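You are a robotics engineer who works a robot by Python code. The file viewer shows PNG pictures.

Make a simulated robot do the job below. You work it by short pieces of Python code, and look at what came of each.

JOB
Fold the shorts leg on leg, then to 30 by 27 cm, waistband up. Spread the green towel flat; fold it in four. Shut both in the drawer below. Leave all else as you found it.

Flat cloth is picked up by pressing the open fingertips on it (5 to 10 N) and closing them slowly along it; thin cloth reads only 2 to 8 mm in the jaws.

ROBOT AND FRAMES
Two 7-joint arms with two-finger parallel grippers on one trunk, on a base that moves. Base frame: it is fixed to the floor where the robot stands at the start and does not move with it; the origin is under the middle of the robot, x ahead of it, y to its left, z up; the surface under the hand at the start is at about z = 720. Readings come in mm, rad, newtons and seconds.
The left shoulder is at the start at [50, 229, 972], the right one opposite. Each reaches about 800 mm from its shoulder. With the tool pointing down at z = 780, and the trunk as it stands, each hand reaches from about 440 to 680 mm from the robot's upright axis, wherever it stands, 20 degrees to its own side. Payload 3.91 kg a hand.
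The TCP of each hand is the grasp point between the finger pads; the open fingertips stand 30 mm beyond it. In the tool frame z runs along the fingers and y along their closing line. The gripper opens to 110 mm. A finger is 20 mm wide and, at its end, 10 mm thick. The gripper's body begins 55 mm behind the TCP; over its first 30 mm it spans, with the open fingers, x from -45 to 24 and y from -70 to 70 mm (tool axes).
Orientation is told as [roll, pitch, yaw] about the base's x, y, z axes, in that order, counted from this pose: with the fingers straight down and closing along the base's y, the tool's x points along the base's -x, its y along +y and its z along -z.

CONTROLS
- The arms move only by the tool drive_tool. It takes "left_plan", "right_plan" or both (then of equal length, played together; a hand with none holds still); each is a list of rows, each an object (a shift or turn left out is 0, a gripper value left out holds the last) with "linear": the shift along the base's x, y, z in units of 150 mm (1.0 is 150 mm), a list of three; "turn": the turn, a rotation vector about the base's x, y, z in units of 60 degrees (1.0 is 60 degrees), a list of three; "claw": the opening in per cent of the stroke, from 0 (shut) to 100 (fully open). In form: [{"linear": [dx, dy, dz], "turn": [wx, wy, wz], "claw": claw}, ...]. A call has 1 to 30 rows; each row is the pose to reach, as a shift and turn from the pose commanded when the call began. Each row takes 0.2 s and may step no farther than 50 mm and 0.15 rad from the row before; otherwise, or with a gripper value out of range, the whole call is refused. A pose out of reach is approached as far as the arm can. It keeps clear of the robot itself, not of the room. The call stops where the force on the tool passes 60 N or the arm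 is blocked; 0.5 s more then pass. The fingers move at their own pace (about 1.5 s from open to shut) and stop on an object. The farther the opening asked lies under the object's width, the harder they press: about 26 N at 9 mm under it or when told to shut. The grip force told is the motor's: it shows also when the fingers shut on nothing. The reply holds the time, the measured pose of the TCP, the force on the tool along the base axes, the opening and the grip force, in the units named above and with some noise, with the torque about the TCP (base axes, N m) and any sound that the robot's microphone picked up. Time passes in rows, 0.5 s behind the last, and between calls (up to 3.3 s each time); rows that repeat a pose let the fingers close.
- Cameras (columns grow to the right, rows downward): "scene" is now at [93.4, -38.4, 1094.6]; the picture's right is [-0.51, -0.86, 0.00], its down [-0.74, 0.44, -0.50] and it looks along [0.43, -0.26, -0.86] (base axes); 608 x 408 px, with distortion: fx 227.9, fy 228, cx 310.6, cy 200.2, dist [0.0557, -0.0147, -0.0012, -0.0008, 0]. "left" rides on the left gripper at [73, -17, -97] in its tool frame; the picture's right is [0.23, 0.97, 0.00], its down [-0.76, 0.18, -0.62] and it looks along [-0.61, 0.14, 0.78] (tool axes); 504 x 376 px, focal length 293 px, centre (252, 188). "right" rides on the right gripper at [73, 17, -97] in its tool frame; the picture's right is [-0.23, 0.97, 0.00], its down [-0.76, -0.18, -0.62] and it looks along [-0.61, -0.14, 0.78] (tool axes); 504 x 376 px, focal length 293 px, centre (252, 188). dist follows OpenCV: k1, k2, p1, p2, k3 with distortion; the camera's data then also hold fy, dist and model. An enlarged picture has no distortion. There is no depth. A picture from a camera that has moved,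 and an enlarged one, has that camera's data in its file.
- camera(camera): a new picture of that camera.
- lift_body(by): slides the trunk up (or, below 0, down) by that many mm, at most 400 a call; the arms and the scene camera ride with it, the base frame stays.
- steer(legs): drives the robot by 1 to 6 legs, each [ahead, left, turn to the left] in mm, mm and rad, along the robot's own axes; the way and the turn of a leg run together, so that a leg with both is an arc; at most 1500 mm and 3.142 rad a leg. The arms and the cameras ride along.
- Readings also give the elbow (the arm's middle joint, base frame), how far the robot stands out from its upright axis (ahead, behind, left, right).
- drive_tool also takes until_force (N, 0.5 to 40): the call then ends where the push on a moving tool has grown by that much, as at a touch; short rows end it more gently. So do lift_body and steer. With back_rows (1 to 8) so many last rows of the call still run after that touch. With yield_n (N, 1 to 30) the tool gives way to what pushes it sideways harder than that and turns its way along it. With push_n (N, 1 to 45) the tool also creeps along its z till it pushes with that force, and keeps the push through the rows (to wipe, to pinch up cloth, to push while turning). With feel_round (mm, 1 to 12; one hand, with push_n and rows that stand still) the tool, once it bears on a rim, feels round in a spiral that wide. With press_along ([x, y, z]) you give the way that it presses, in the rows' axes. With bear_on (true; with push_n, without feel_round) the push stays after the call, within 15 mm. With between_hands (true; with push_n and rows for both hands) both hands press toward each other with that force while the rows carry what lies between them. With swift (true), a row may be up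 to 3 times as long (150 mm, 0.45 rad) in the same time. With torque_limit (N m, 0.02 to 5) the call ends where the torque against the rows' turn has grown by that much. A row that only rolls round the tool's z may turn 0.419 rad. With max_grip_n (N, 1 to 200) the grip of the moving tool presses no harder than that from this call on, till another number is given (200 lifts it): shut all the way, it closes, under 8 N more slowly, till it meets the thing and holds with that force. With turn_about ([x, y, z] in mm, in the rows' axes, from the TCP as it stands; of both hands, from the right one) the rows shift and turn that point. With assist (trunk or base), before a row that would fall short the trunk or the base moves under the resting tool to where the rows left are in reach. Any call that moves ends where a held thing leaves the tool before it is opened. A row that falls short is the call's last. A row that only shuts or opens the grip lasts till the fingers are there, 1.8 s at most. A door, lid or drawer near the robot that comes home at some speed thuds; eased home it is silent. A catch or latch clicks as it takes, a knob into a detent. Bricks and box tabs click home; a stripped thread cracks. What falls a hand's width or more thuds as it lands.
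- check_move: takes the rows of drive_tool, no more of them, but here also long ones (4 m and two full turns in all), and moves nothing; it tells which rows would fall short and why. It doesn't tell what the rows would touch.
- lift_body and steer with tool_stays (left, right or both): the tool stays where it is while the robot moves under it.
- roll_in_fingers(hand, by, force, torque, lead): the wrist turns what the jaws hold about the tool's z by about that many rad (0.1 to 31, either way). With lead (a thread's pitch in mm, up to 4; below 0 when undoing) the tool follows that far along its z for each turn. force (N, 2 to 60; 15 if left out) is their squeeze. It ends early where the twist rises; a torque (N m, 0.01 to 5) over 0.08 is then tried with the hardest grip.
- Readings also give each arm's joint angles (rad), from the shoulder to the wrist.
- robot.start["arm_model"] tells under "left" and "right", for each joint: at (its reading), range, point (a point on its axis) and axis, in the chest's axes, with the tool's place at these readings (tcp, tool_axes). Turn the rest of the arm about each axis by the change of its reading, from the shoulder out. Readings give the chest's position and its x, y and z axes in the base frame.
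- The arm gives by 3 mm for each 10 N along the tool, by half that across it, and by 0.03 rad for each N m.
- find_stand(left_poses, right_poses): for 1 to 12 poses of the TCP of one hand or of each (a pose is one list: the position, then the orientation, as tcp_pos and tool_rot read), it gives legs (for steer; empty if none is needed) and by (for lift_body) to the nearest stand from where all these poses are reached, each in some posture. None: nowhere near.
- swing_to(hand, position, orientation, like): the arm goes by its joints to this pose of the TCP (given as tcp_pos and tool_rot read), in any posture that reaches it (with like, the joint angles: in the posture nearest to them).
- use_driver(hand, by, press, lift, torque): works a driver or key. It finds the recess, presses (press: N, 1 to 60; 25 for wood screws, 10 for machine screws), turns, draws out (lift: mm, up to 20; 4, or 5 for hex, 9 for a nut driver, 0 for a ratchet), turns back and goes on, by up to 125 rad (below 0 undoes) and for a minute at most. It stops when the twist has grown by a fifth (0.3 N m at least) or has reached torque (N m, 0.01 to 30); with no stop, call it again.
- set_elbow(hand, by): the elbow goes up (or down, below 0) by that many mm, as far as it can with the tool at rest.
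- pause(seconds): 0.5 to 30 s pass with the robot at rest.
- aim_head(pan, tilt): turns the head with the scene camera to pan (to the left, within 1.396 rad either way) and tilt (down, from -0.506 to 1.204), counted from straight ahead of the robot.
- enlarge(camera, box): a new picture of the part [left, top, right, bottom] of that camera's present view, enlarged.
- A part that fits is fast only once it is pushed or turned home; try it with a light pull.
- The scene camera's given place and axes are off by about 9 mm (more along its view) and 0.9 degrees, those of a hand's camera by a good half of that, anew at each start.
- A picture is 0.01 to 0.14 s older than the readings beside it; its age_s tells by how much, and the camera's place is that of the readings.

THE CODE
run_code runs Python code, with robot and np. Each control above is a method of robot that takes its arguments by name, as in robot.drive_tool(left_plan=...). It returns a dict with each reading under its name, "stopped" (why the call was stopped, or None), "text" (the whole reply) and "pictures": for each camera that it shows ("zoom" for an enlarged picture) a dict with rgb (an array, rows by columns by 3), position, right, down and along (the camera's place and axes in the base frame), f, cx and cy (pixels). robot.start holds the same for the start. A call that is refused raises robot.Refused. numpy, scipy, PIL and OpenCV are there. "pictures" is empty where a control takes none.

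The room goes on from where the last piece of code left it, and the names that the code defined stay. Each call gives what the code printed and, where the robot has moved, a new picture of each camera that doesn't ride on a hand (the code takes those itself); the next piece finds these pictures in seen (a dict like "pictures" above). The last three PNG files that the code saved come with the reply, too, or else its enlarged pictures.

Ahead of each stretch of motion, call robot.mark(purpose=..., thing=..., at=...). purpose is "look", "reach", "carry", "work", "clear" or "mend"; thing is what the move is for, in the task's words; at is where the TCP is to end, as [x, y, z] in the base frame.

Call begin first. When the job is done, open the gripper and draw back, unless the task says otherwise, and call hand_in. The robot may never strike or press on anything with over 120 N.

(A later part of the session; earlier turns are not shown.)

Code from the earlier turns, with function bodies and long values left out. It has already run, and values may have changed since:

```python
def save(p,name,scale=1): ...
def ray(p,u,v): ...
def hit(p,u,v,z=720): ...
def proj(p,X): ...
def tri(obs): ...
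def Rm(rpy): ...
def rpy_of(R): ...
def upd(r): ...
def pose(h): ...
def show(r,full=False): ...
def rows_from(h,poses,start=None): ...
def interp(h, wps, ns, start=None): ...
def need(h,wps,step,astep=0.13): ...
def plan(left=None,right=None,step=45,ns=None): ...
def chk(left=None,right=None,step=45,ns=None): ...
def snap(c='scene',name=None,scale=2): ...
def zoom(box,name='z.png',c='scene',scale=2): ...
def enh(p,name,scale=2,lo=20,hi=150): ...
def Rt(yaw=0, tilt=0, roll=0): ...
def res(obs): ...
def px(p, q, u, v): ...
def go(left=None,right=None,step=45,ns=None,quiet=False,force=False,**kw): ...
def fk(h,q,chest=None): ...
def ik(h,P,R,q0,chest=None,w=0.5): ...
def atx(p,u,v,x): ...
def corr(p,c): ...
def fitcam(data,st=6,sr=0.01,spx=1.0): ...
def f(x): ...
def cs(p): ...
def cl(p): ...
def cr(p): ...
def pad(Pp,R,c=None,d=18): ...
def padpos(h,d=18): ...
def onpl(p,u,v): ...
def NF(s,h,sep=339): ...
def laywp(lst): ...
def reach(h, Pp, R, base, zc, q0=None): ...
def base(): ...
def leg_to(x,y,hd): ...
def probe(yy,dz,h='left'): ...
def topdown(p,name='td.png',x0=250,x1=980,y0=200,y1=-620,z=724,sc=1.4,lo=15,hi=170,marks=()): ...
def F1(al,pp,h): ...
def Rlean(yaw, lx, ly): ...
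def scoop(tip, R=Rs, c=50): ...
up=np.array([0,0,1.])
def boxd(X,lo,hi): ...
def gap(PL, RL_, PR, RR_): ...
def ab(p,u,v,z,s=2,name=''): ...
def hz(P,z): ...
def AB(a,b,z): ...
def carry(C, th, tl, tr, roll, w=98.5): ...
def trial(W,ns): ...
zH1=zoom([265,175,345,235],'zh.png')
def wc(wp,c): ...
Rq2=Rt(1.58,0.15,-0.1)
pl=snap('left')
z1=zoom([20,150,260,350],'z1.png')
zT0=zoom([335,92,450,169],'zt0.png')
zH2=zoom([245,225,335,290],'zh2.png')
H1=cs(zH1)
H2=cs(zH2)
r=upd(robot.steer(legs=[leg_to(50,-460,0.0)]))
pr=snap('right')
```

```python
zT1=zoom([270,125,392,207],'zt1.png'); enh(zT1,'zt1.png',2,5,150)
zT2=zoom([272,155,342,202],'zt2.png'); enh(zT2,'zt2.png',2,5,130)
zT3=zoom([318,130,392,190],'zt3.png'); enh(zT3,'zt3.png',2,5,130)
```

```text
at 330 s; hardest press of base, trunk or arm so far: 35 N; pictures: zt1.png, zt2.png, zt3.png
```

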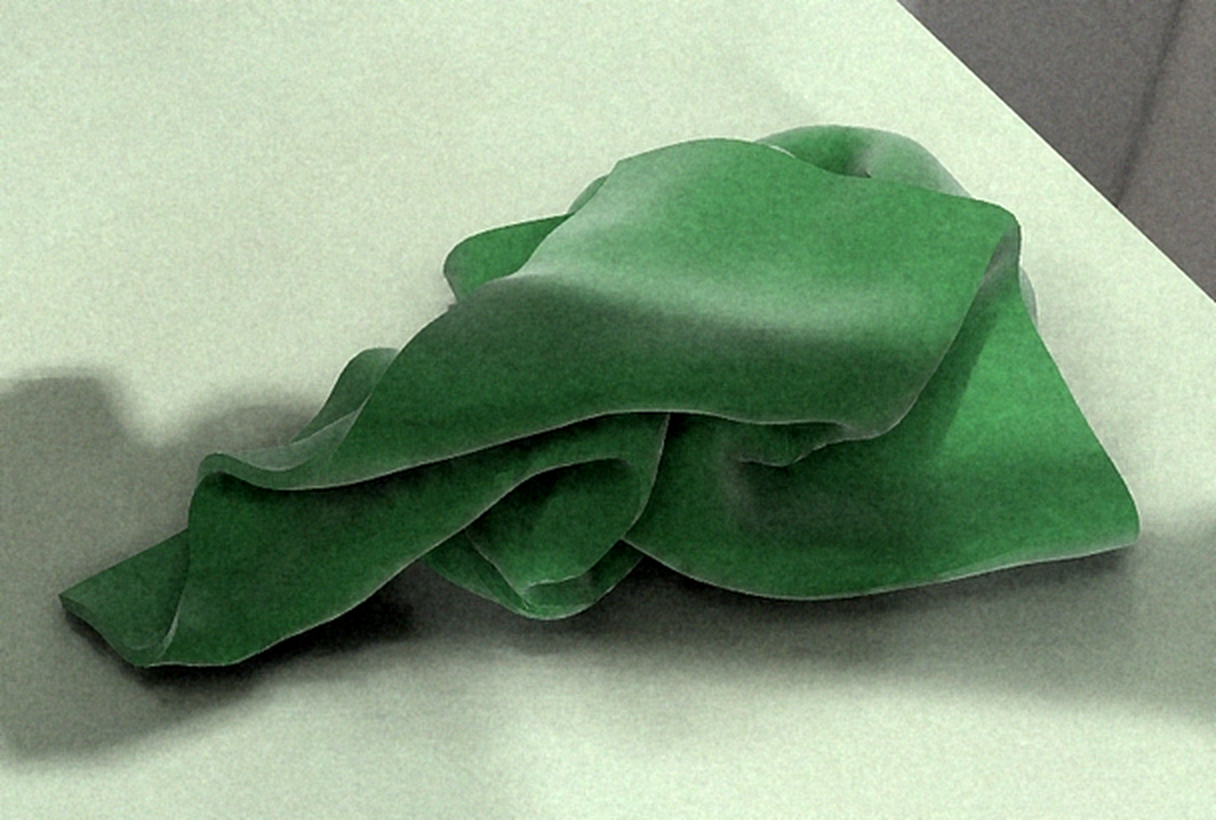

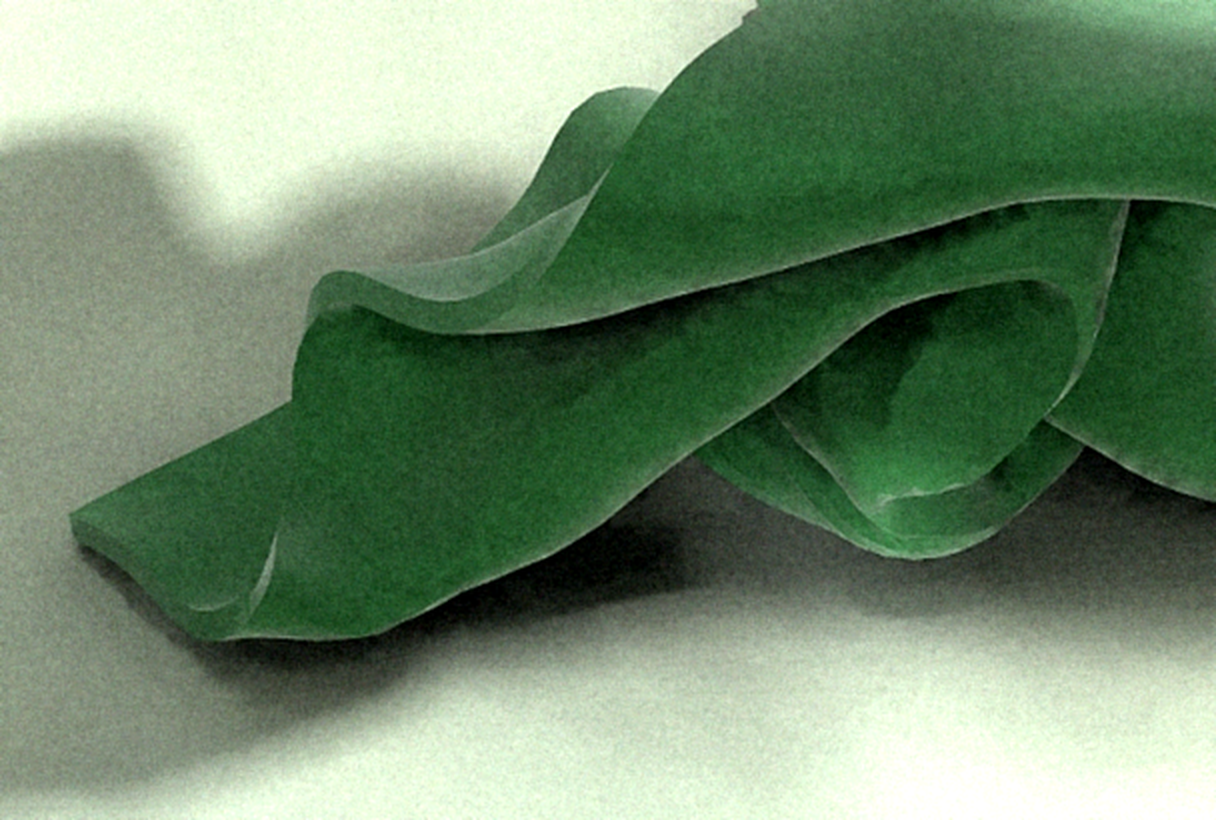

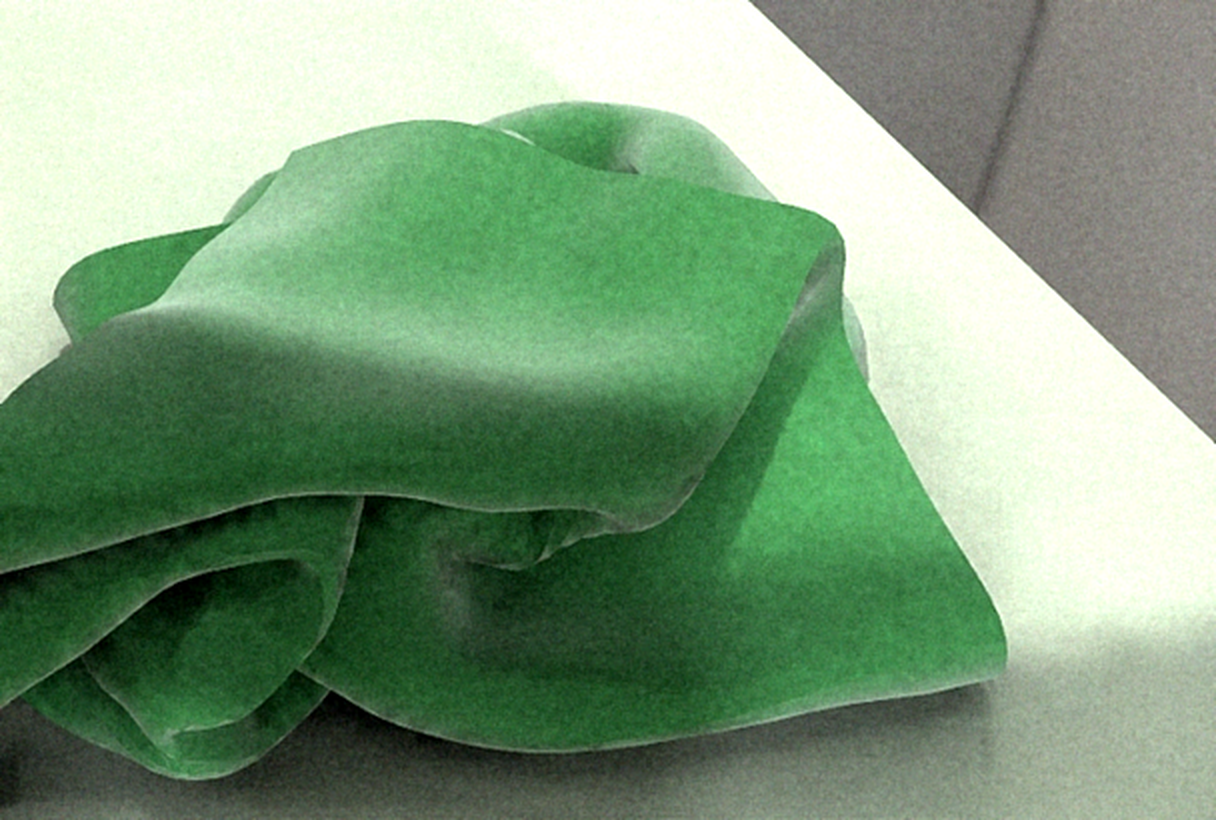

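```python
T0=cs(zT0);T1=cs(zT1)
for n,a,b in (('A',(110,597),(60,598)),('edge low',(200,648),(140,665)),('Z top',(262,455),(213,455)),('edge2',(437,388),(360,405)),('edge3',(525,294),(515,275)),('B?',(586,210),(618,161)),('top',(700,178),(725,139)),('right top',(992,240),(1018,220)),('right low',(1100,530),(1140,530)),('front mid',(570,608),(545,618)),('left far',(398,330),(444,268))):
    print(n,res([(T0,a[0]/2,a[1]/2),(T1,b[0]/2,b[1]/2)]))
```

```text
A (array([ 533.4, -548.2,  722.4]), [array([0.1, 0.3]), array([-0.2, -0.3])])
edge low (array([ 504.6, -559.5,  723.2]), [array([0.3, 0.7]), array([-0.4, -0.7])])
Z top (array([ 536.6, -591. ,  753.3]), [array([0.4, 1. ]), array([-0.6, -1.1])])
edge2 (array([ 507.9, -618.1,  784.5]), [array([0.4, 1.1]), array([-0.6, -1.1])])
edge3 (array([ 549.3, -675.9,  773.5]), [array([0.5, 1.3]), array([-0.7, -1.4])])
B? (array([ 586.5, -723. ,  768.7]), [array([0. , 0.2]), array([-0.1, -0.2])])
top (array([ 567.5, -742.7,  783.6]), [array([0.4, 1. ]), array([-0.5, -1. ])])
right top (array([ 508.8, -792.9,  785.9]), [array([0.6, 1.2]), array([-0.6, -1.2])])
right low (array([ 445.6, -802. ,  733.4]), [array([0.6, 0.9]), array([-0.6, -0.9])])
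front mid (array([ 477.1, -654.1,  728.7]), [array([-0., -0.]), array([-0.,  0.])])
left far (array([ 606.5, -682.9,  729.2]), [array([-0.5, -1.3]), array([0.6, 1.3])])
at 330 s; hardest press of base, trunk or arm so far: 35 N; pictures: none, as the robot has not moved
```

```python
RA=Rt(-0.25,0.3,-0.05); RB=Rt(0.6,0.1,0)
PA=np.array([528,-556,722.])
a=pad(PA+[0,5,75],RA,40,30); b=pad([600,-735,860],RB,45,30)
print(gap(a[0],a[1],b[0],b[1]))
r=go(left=[pad([570,-420,860],Rt(0.3,0.25,-0.1),40,30),a],right=[pad([590,-680,870],Rt(1.0,0.2,-0.1),45,30),b],ns=[7,5])
pl=snap('left'); enh(pl,'l.png',2.4,10,170)
pr=snap('right'); enh(pr,'r.png',2.4,10,170)
```

```text
[array([201., 208., 204., 195.]), array([160., 166., 171., 174.])]
t 333.8 stopped: None
  left [ 520.5 -548.1  826.1] [-0.047 -0.298 -0.248] F [-0.1, 0.6, 0.3] open 43.5 g 0.0 elb [ 409. -231. 1011.]
  right [ 596.8 -736.3  888.9] [-0.001 -0.101  0.602] F [0.4, 0.5, -0.2] open 48.9 g 0.1 elb [ 317. -890. 1071.]
  base [49.7, -454.2, 0.004] chest [50.2, -454.6, 986.3]
  > left joints allow a turn about the tool's z of: [4.189, -2.094]
  > right joints allow a turn about the tool's z of: [3.142, -2.967]
  > hardest press of base, trunk or arm so far: 35 N
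  > stops so far: 3
at 334 s; hardest press of base, trunk or arm so far: 35 N; pictures: scene, l.png, r.png
```

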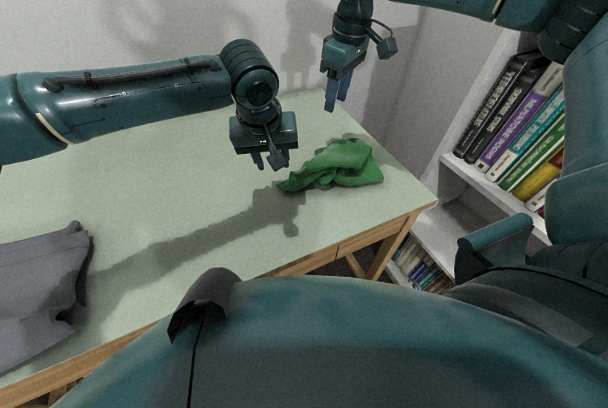

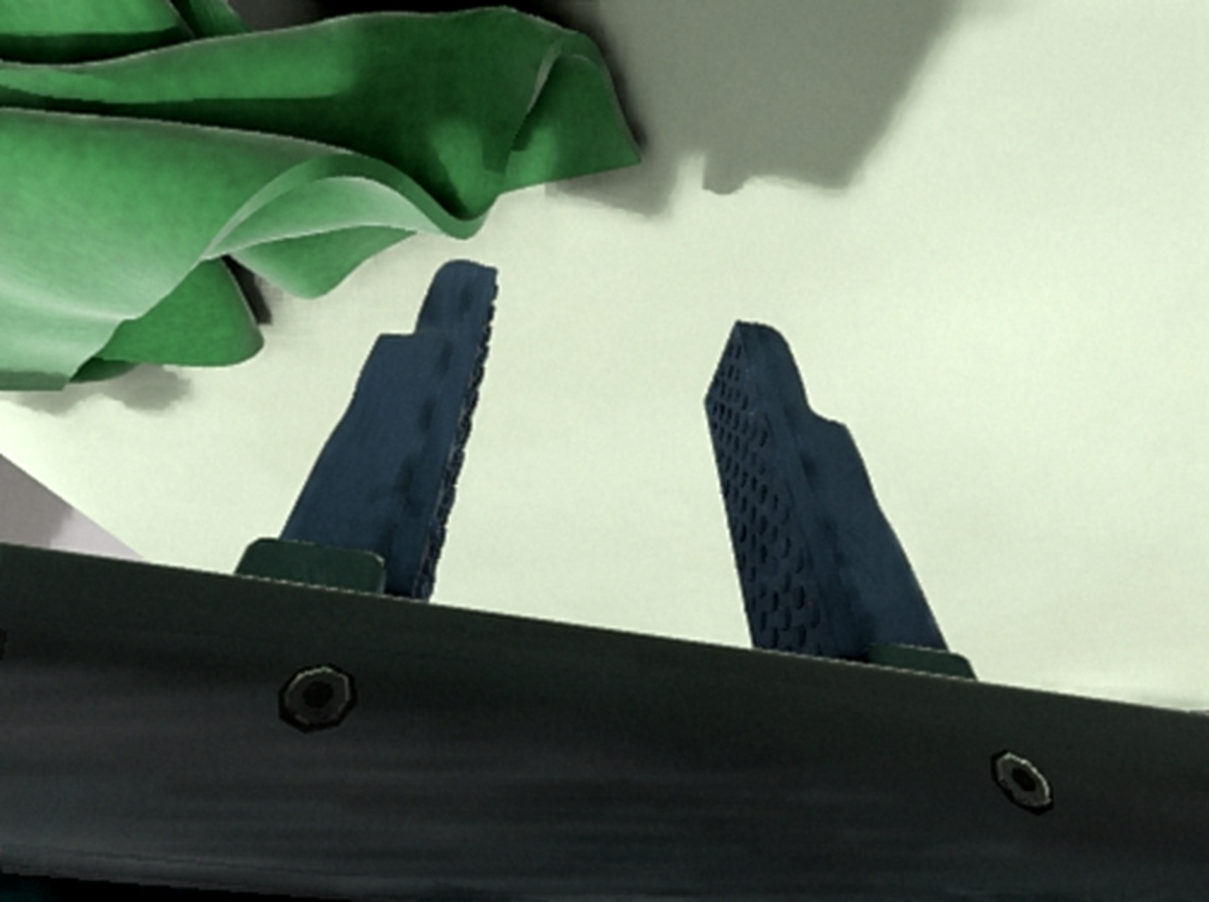

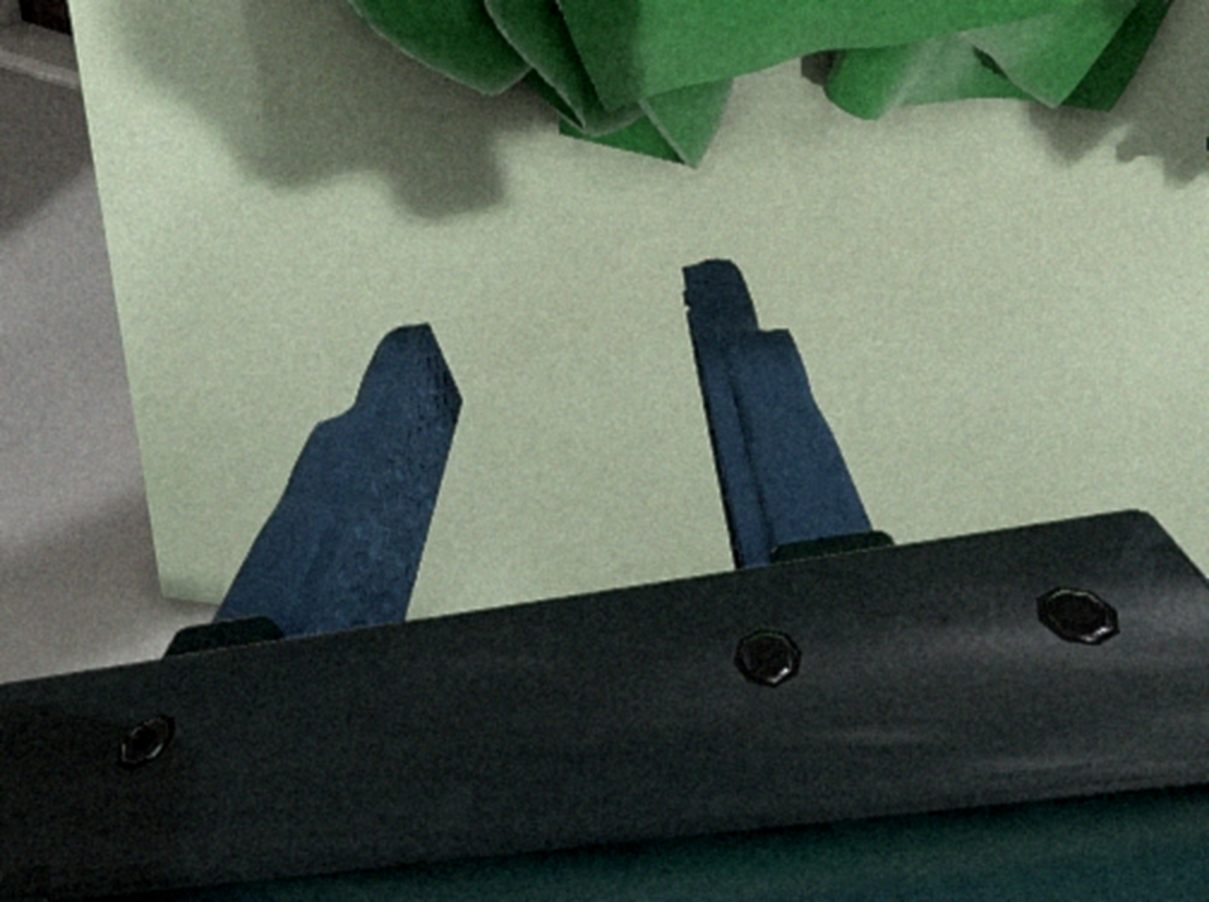

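```python
zr=zoom([190,0,330,90],'zr.png',c='right'); enh(zr,'zr.png',2.4,10,170)
zl=zoom([0,90,130,185],'zl.png',c='left'); enh(zl,'zl.png',2.4,10,190)
zl2=zoom([160,0,300,110],'zl2.png',c='left'); enh(zl2,'zl2.png',2.4,10,150)
```

```text
at 334 s; hardest press of base, trunk or arm so far: 35 N; pictures: zr.png, zl.png, zl2.png
```

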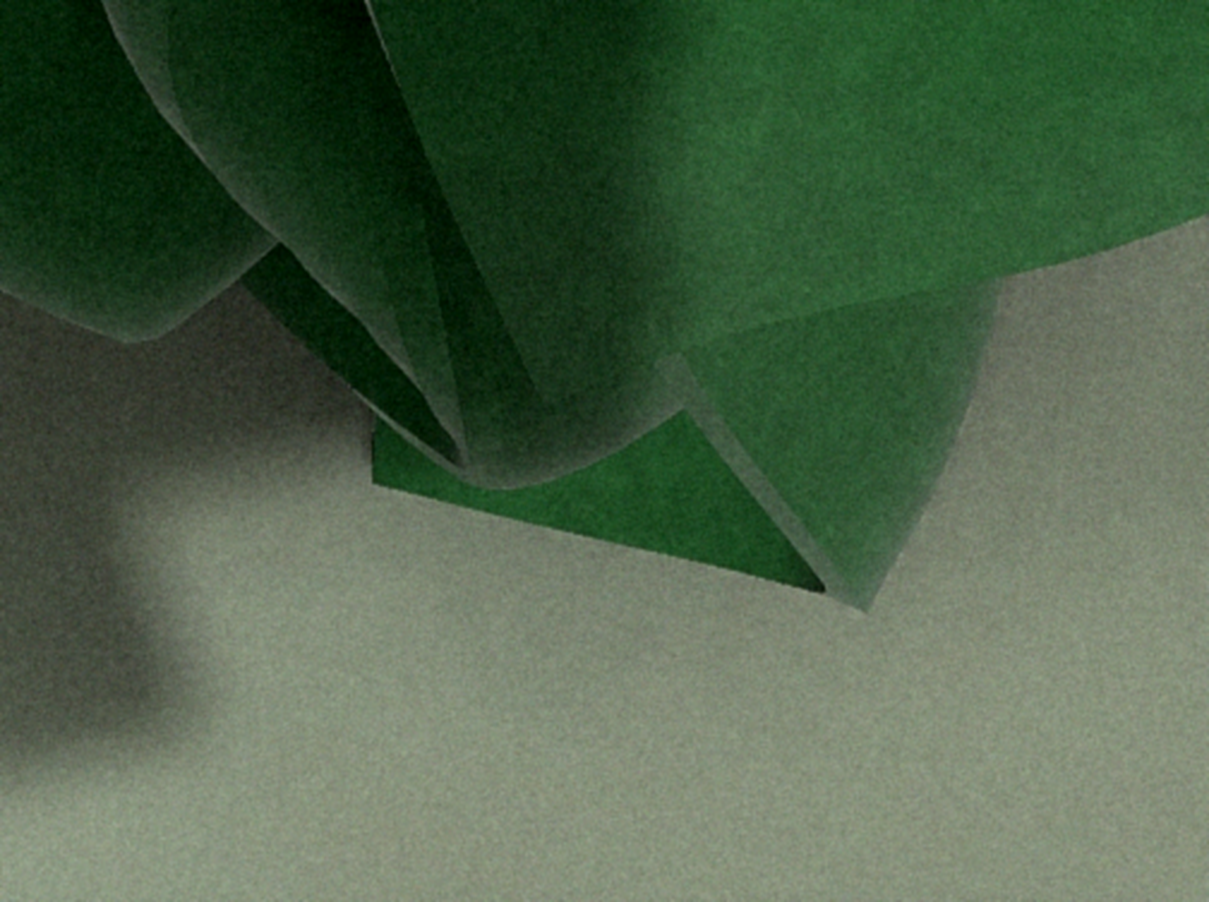

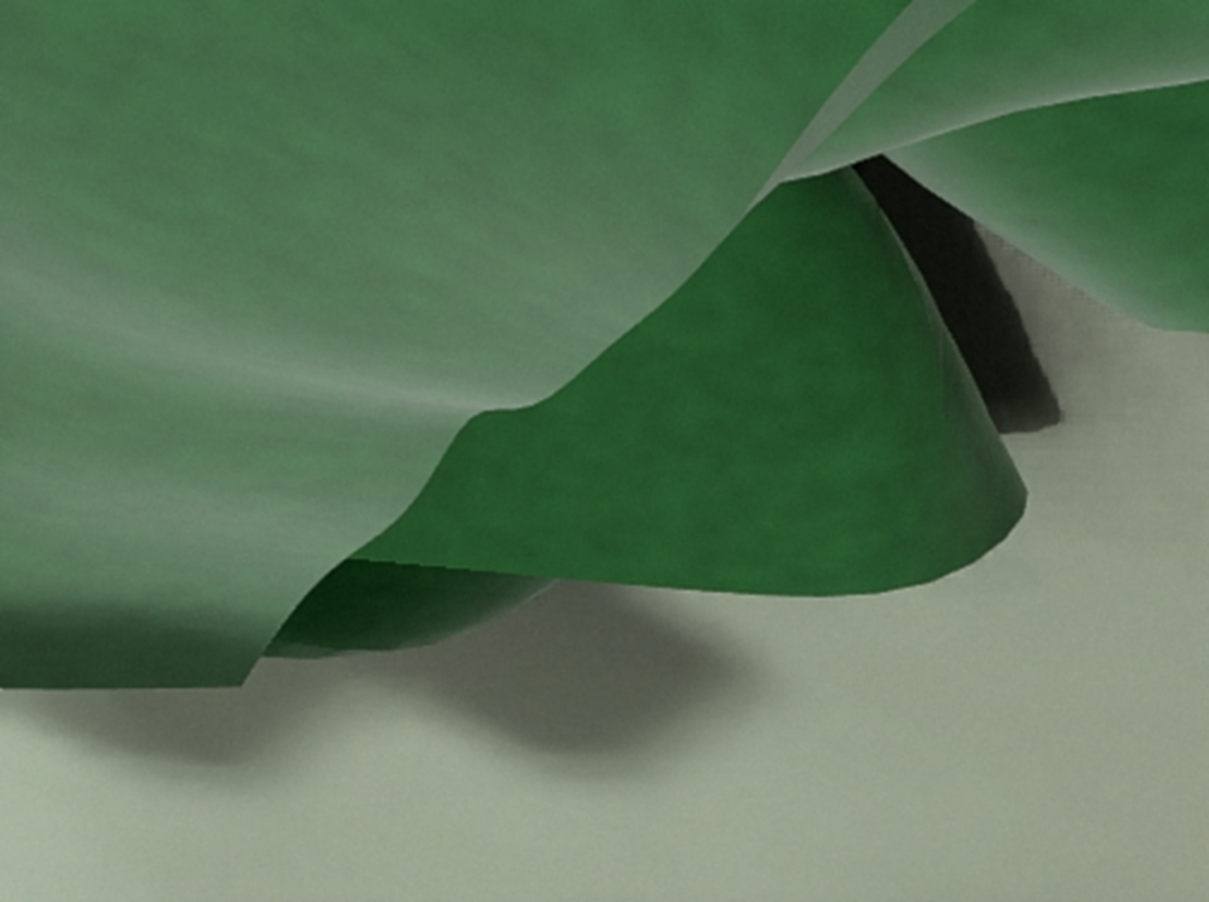

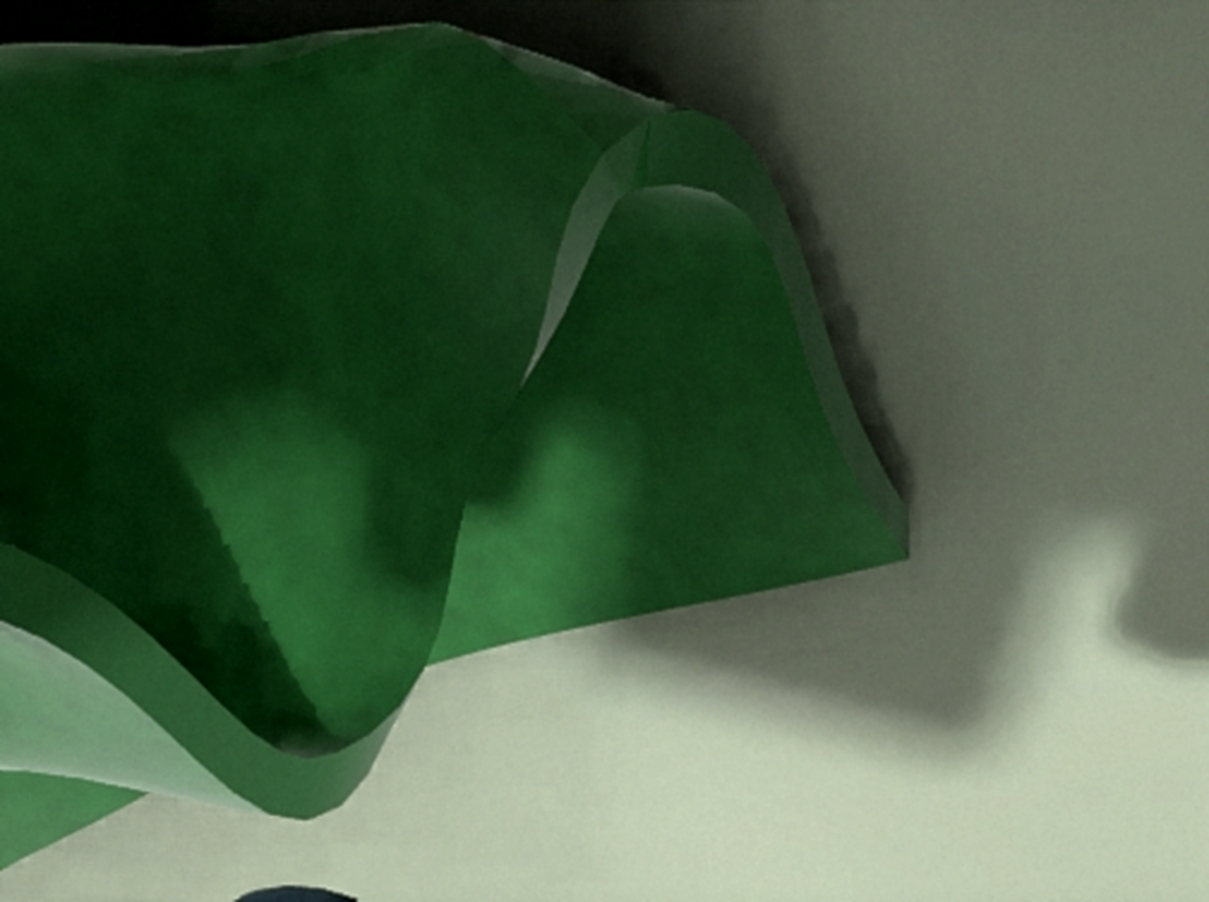

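```python
Zr=cr(zr);Zl=cl(zl);Zl2=cl(zl2);T3=cs(zT3);T2=cs(zT2)
print('B rl',res([(Zr,540/2.4,392/2.4),(Zl,242/2.4,686/2.4)]))
print('B rs',res([(Zr,540/2.4,392/2.4),(T3,293/2,151/2)]))
print('B ls',res([(Zl,242/2.4,686/2.4),(T3,293/2,151/2)]))
print('A',res([(Zl2,908/2.4,557/2.4),(T2,70/2,514/2)]),hit(Zl2,908/2.4,557/2.4,724),hit(Zl2,910/2.4,505/2.4,720))
for u,v in ((680,185),(430,665),(640,610)): print('A edge',hit(Zl2,u/2.4,v/2.4,724).round(1))
for z in (724,740,750,760,770):
    print(z,'lower fold tip',hit(Zr,490/2.4,487/2.4,z).round(0),'fold2',hit(Zr,866/2.4,610/2.4,z).round(0),'C',hit(Zr,372/2.4,484/2.4,z).round(0),'| L lower',hit(Zl,330/2.4,657/2.4,z).round(0),'L fold2',hit(Zl,1027/2.4,500/2.4,z).round(0))
for u,v in ((368,0),(450,210),(680,350),(1000,277),(1209,215)): print('edge',hit(Zr,u/2.4,v/2.4,772).round(0))
```

```text
B rl (array([ 587.4, -727.6,  769.9]), [array([ 3. , 21.5]), array([-15.5, -15.3])])
B rs (array([ 587.6, -726.7,  765.3]), [array([ 6.2, 14.9]), array([6.4, 3.4])])
B ls (array([ 585. , -721.3,  772.5]), [array([ -1.3, -11.3]), array([-1.7, -5.3])])
A (array([ 550.1, -552.5,  705.8]), [array([3.9, 1.5]), array([2.9, 0.1])]) [ 538.21647195 -551.77628743  724.        ] [ 536.39494481 -551.95928853  720.        ]
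A edge [ 511.1 -567.3  724. ]
A edge [ 549.1 -590.8  724. ]
A edge [ 543.5 -573.   724. ]
724 lower fold tip [ 608. -724.  724.] fold2 [ 606. -685.  724.] C [ 612. -735.  724.] | L lower [ 646. -785.  724.] L fold2 [ 615. -691.  724.]
740 lower fold tip [ 602. -726.  740.] fold2 [ 600. -690.  740.] C [ 606. -736.  740.] | L lower [ 626. -761.  740.] L fold2 [ 598. -676.  740.]
750 lower fold tip [ 599. -728.  750.] fold2 [ 597. -693.  750.] C [ 602. -737.  750.] | L lower [ 613. -746.  750.] L fold2 [ 587. -667.  750.]
760 lower fold tip [ 595. -729.  760.] fold2 [ 593. -696.  760.] C [ 599. -738.  760.] | L lower [ 600. -732.  760.] L fold2 [ 576. -658.  760.]
770 lower fold tip [ 592. -731.  770.] fold2 [ 590. -699.  770.] C [ 595. -739.  770.] | L lower [ 587. -717.  770.] L fold2 [ 565. -649.  770.]
edge [ 564. -750.  772.]
edge [ 574. -740.  772.]
edge [ 577. -721.  772.]
edge [ 564. -701.  772.]
edge [ 555. -689.  772.]
at 334 s; hardest press of base, trunk or arm so far: 35 N; pictures: none, as the robot has not moved
```

```python
RA=Rt(-0.33,0.3,-0.08)
PA=np.array([536,-558.5,724.5]); dA=np.array([0.35,0.94,0])
robot.mark(purpose='reach',thing='green towel (free corner)',at=pad(PA,RA,40,30)[0].round().tolist())
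r=go(left=[pad(PA+dA*16+up*40,RA,40,30),pad(PA+dA*14+up*9,RA,40,30),pad(PA+up*6,RA,40,30),pad(PA,RA,40,30)],ns=[2,2,2,1])
if not r['stopped']:
    r=upd(robot.drive_tool(left_plan=[{}]*3,push_n=6)); show(r)
print(padpos('left',30))
pl=snap('left'); enh(pl,'l.png',2.4,10,170)
```

```text
t 335.7 stopped: None
  left [ 528.3 -553.   754.2] [-0.082 -0.3   -0.328] F [-0.5, 0.4, 2.5] open 43.8 g 0.7 elb [ 410. -230.  969.]
  right [ 596.7 -736.4  889. ] [ 0.    -0.101  0.602] F [0.5, 0.3, -0.2] open 48.9 g 0.0 elb [ 317. -890. 1071.]
  base [49.7, -454.2, 0.004] chest [50.1, -454.6, 986.1]
  > left joints allow a turn about the tool's z of: [4.014, -2.443]
  > hardest press of base, trunk or arm so far: 35 N
  > stops so far: 3
t 336.4 stopped: None
  left [ 528.4 -553.1  754.1] [-0.079 -0.299 -0.328] F [-2.1, 1.3, 5.0] open 43.8 g 0.2 elb [ 409. -231.  969.]
  right [ 596.5 -736.3  889.1] [-0.001 -0.101  0.602] F [0.2, 0.2, -0.4] open 48.9 g 0.1 elb [ 317. -890. 1071.]
  base [49.6, -454.2, 0.004] chest [49.9, -454.5, 986.1]
  > left joints allow a turn about the tool's z of: [4.014, -2.443]
  > hardest press of base, trunk or arm so far: 35 N
  > stops so far: 3
[ 535.9770371  -558.17926328  725.52046898]
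at 336 s; hardest press of base, trunk or arm so far: 35 N; pictures: scene, l.png
```

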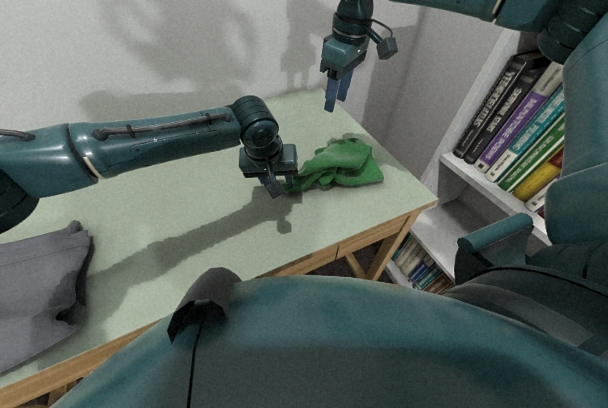

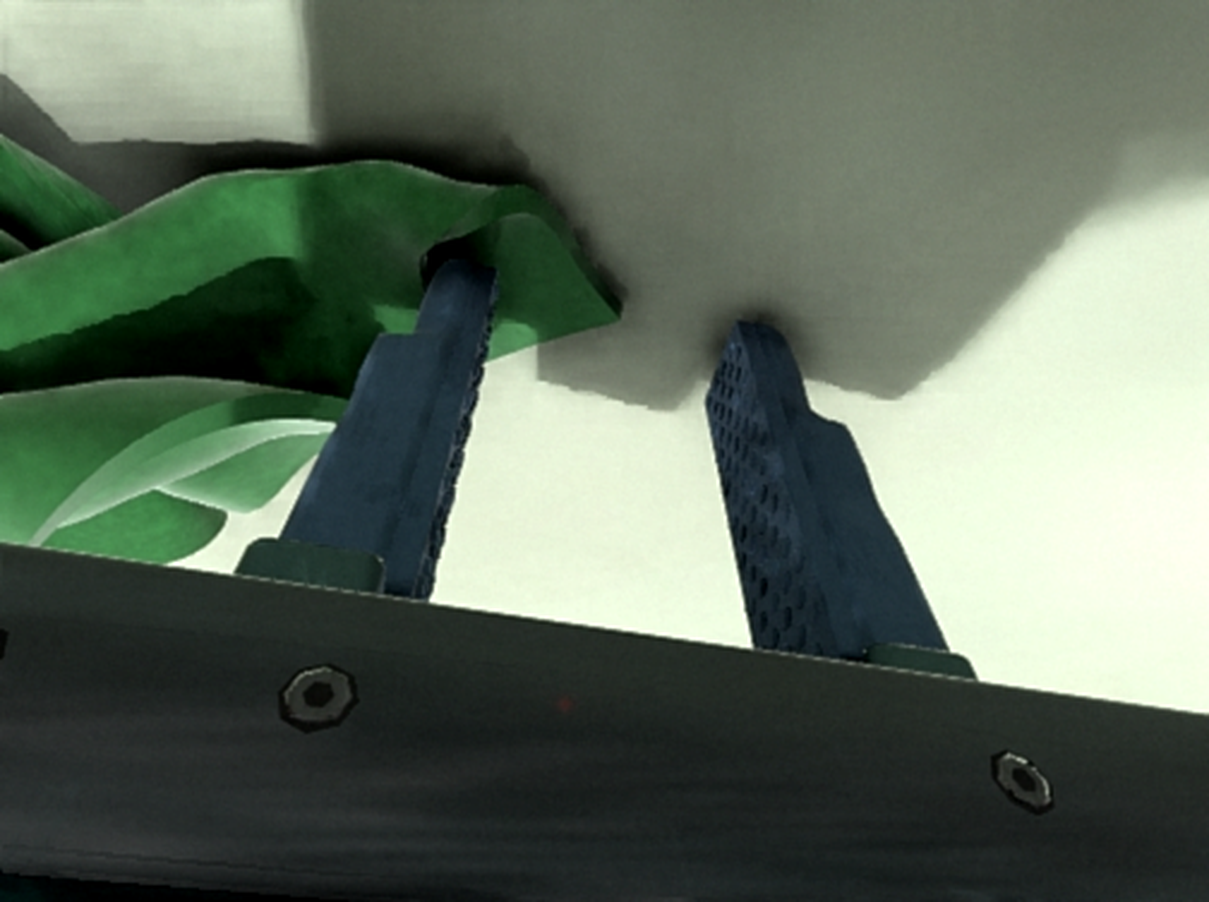

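```python
r=upd(robot.drive_tool(left_plan=[{'claw':0}],push_n=6)); show(r)
pl=snap('left'); 
zl=zoom([170,50,330,170],'zl.png',c='left'); enh(zl,'zl.png',2.4,5,120)
```

```text
t 337.4 stopped: None
  left [ 528.3 -554.6  754.5] [-0.087 -0.304 -0.333] F [-1.3, -1.0, 6.9] open 2.4 g 25.8 elb [ 409. -230.  969.]
  right [ 596.5 -736.4  889.2] [-0.001 -0.101  0.602] F [0.1, 0.5, -0.4] open 48.9 g 0.1 elb [ 317. -890. 1071.]
  base [49.7, -454.2, 0.004] chest [49.9, -454.6, 986.1]
  > left joints allow a turn about the tool's z of: [4.014, -2.443]
  > hardest press of base, trunk or arm so far: 35 N
  > stops so far: 3
at 337 s; hardest press of base, trunk or arm so far: 35 N; pictures: scene, zl.png
```

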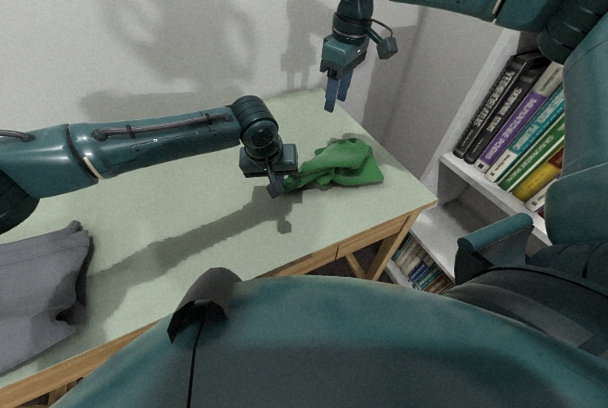

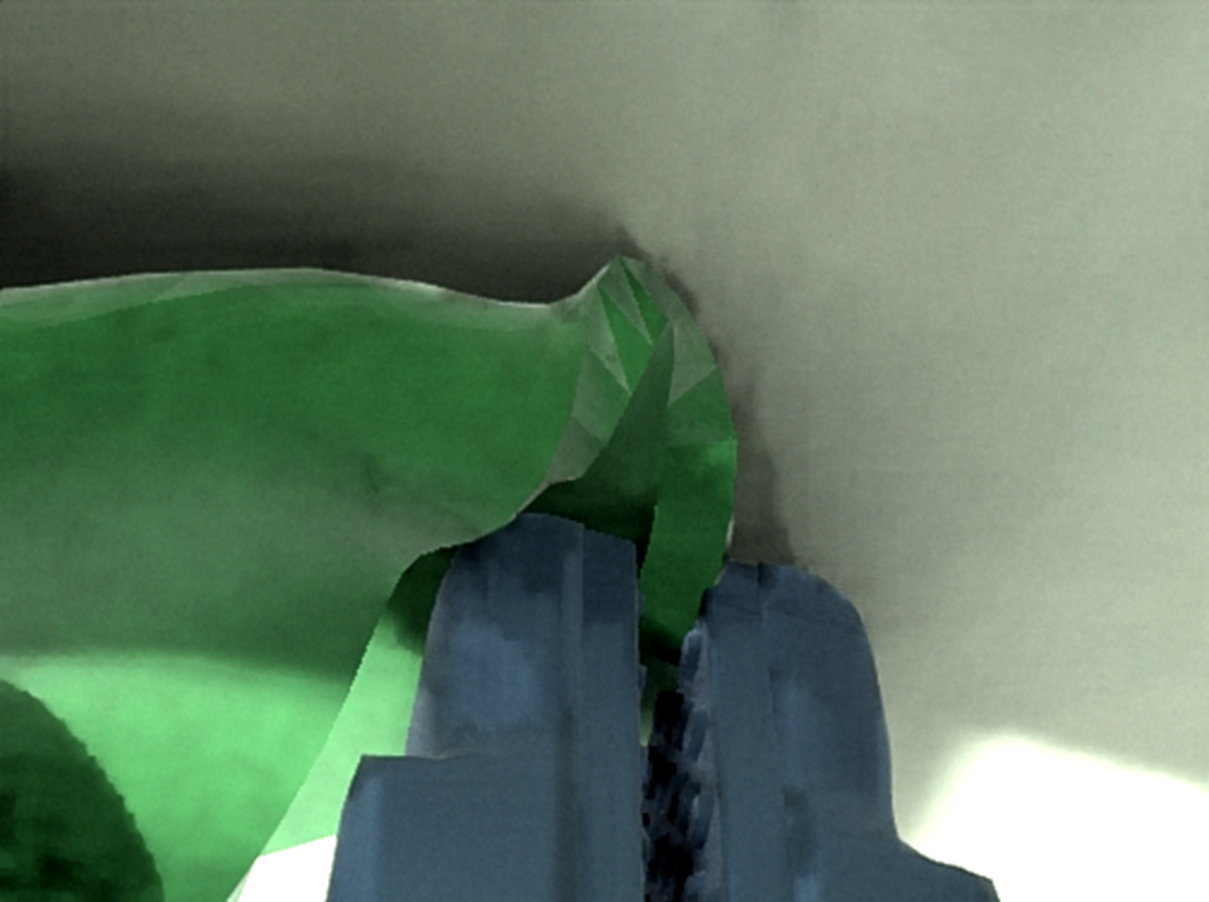

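```python
robot.mark(purpose='work',thing='green towel (draw it out of the heap)',at=[560,-370,1020])
r=go(left=[pad([538,-548,775],Rt(-0.2,0.3,-0.08),0,30),pad([570,-360,990],Rt(1.1,0.3,-0.45),0,30)],
     right=[(None,None,45),pad([560,-730,880],Rt(1.2,0.3,0),45,30)],ns=[2,11])
z1=zoom([130,0,420,240],'z1.png'); enh(z1,'z1.png',2,5,150)
pl=snap('left'); enh(pl,'l.png',2.4,10,170)
pr=snap('right'); enh(pr,'r.png',2.4,10,170)
```

```text
t 340.6 stopped: None
  left [ 555.2 -359.9 1012.9] [-0.444 -0.298  1.098] F [-0.1, 0.4, -0.1] open 2.4 g 25.8 elb [ 364.  -98. 1087.]
  right [ 557.4 -738.6  908.5] [ 0.    -0.297  1.197] F [0.2, 0.3, -0.5] open 48.9 g 0.1 elb [ 275. -932. 1053.]
  base [49.7, -454.2, 0.004] chest [50.3, -454.6, 986.0]
  > left joints allow a turn about the tool's z of: [5.236, -0.873]
  > right joints allow a turn about the tool's z of: [3.84, -2.269]
  > hardest press of base, trunk or arm so far: 35 N
  > stops so far: 3
at 341 s; hardest press of base, trunk or arm so far: 35 N; pictures: scene, z1.png, l.png, r.png
```

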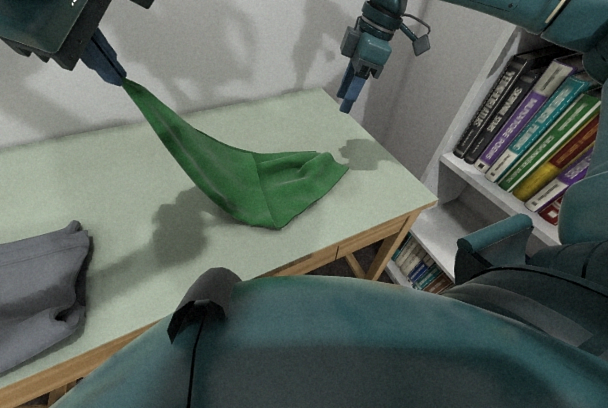

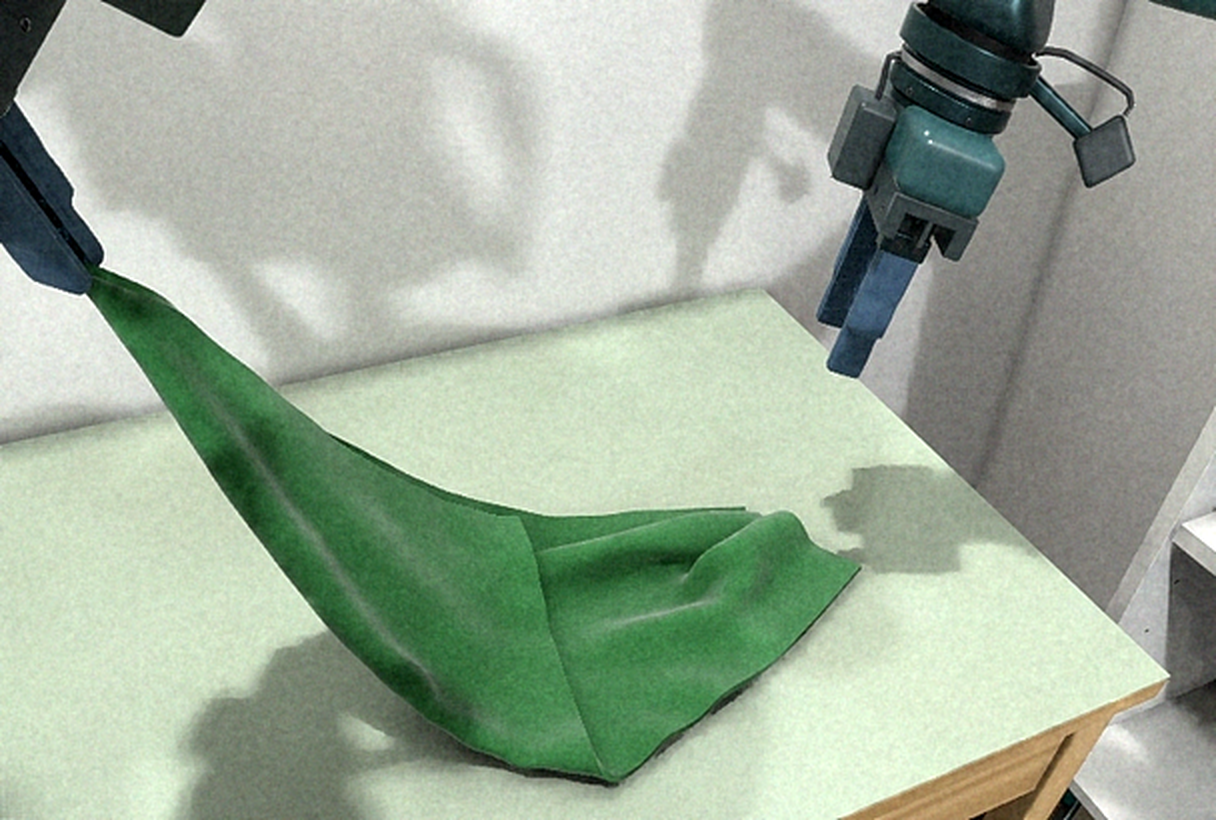

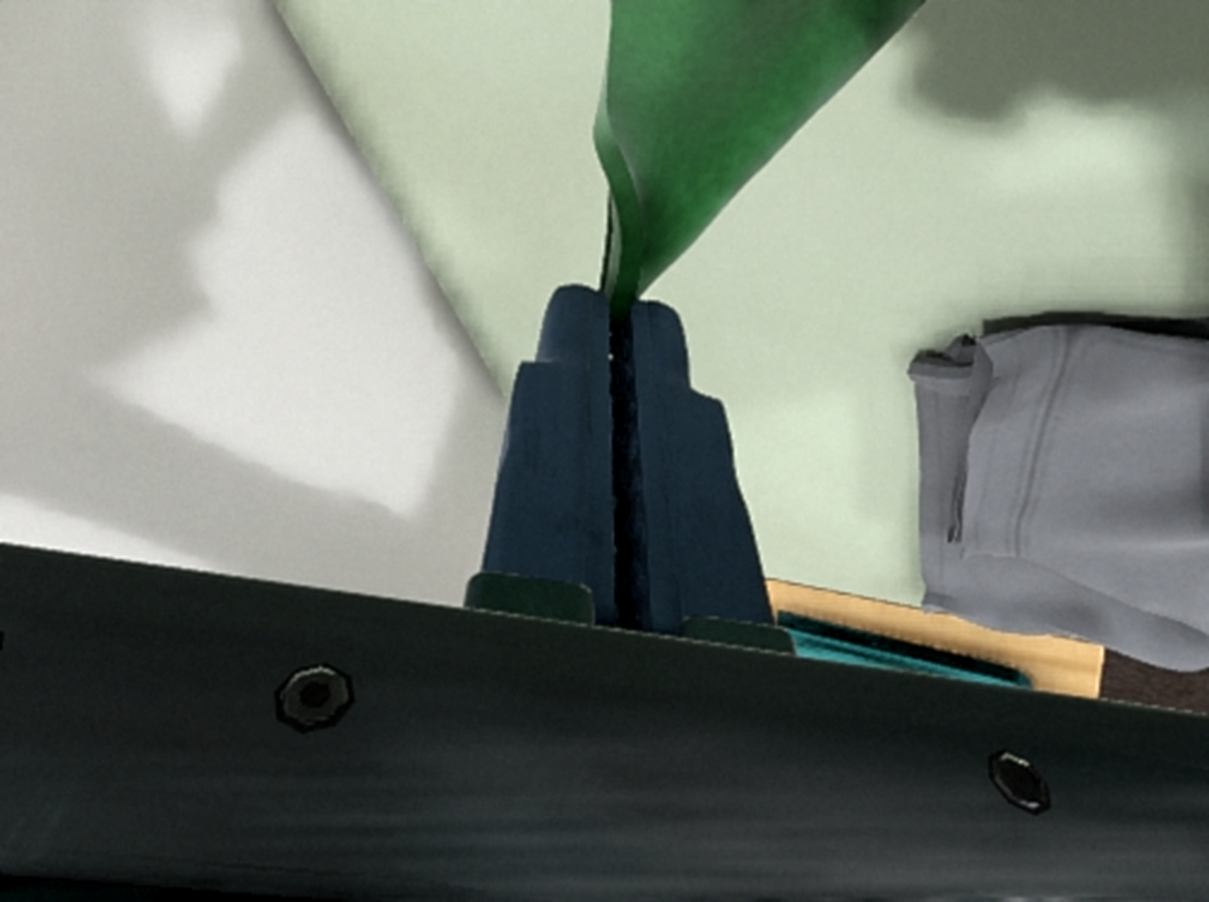

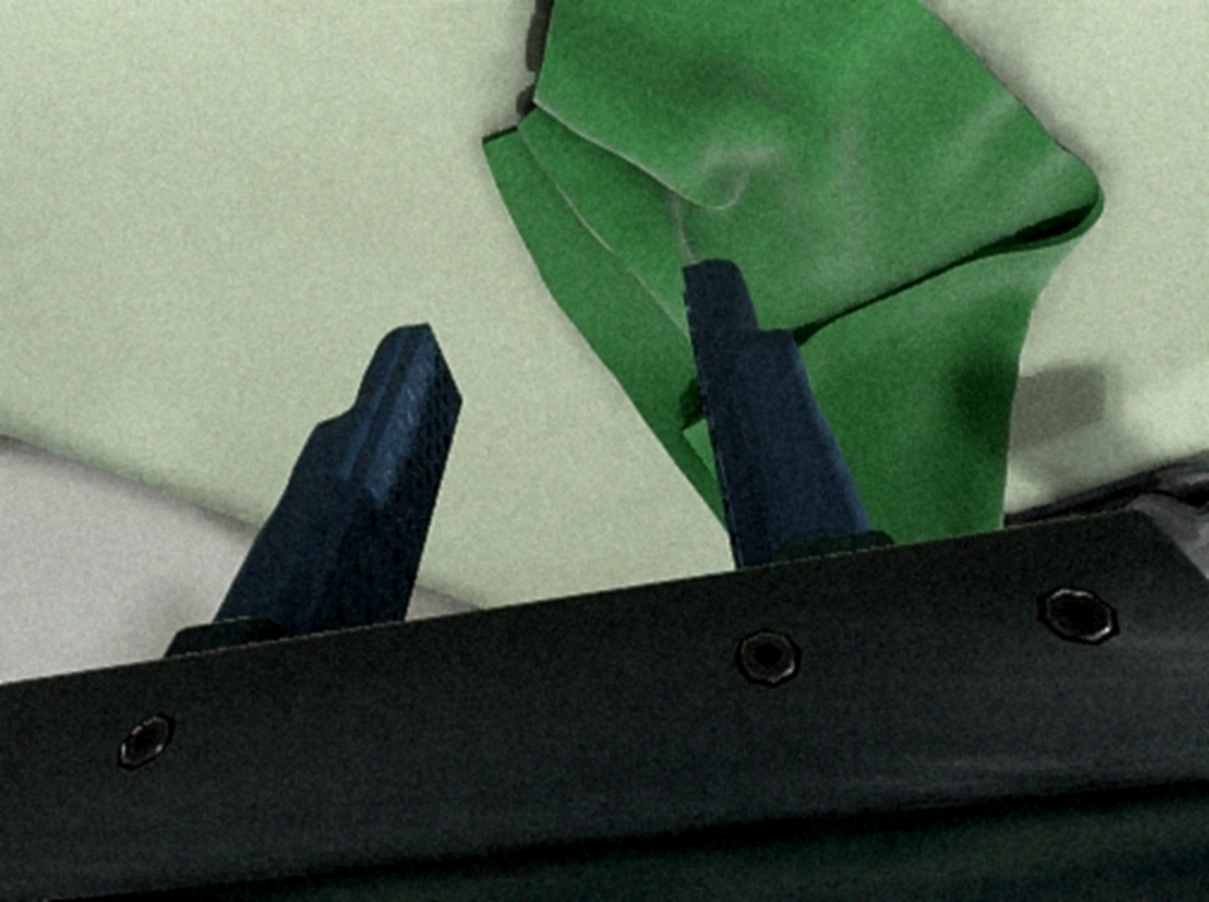

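```python
B=cs(z1);C2=cr(pr)
print('A',padpos('left',30))
print('D',res([(B,745/2,508/2),(C2,483/2.4,140/2.4)]),hit(C2,483/2.4,140/2.4,724))
print('B',res([(B,520/2,517/2),(C2,683/2.4,430/2.4)]))
print('fold at front',res([(B,615/2,780/2),(C2,1100/2.4,205/2.4)]))
print('C?',hit(B,860/2,567/2,724))
for u,v in ((483,140),(545,280),(610,370),(725,530)): print('edge',hit(C2,u/2.4,v/2.4,724).round(1))
for u,v in ((520,127),(533,102),(555,0)): print('near D',hit(C2,u/2.4,v/2.4,728).round(1),hit(C2,u/2.4,v/2.4,745).round(1))
zr=zoom([170,0,320,130],'zr.png',c='right'); enh(zr,'zr.png',2.4,10,150)
z2=zoom([280,130,360,190],'z2.png'); enh(z2,'z2.png',2,5,130)
```

```text
A [ 570.29514105 -358.68665958  987.00280862]
D (array([ 620.6, -696.3,  716.5]), [array([1.1, 1.1]), array([-0.5,  2.8])]) [ 614.99589529 -701.46064427  724.        ]
B (array([ 632.1, -518.5,  752.5]), [array([0.7, 1.1]), array([-0.4,  1.3])])
fold at front (array([ 412.8, -516.1,  721.6]), [array([-1.9, -1.5]), array([ 1.6, -2.7])])
C? [ 519.15155457 -744.69578437  724.        ]
edge [ 615.  -701.5  724. ]
edge [ 639.3 -631.7  724. ]
edge [ 650.7 -559.3  724. ]
edge [ 685.2 -342.9  724. ]
near D [ 598.7 -699.   728. ] [ 592.2 -706.9  745. ]
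near D [ 588.8 -703.7  728. ] [ 583.  -711.2  745. ]
near D [ 561.9 -725.9  728. ] [ 557.9 -732.   745. ]
at 341 s; hardest press of base, trunk or arm so far: 35 N; pictures: zr.png, z2.png
```

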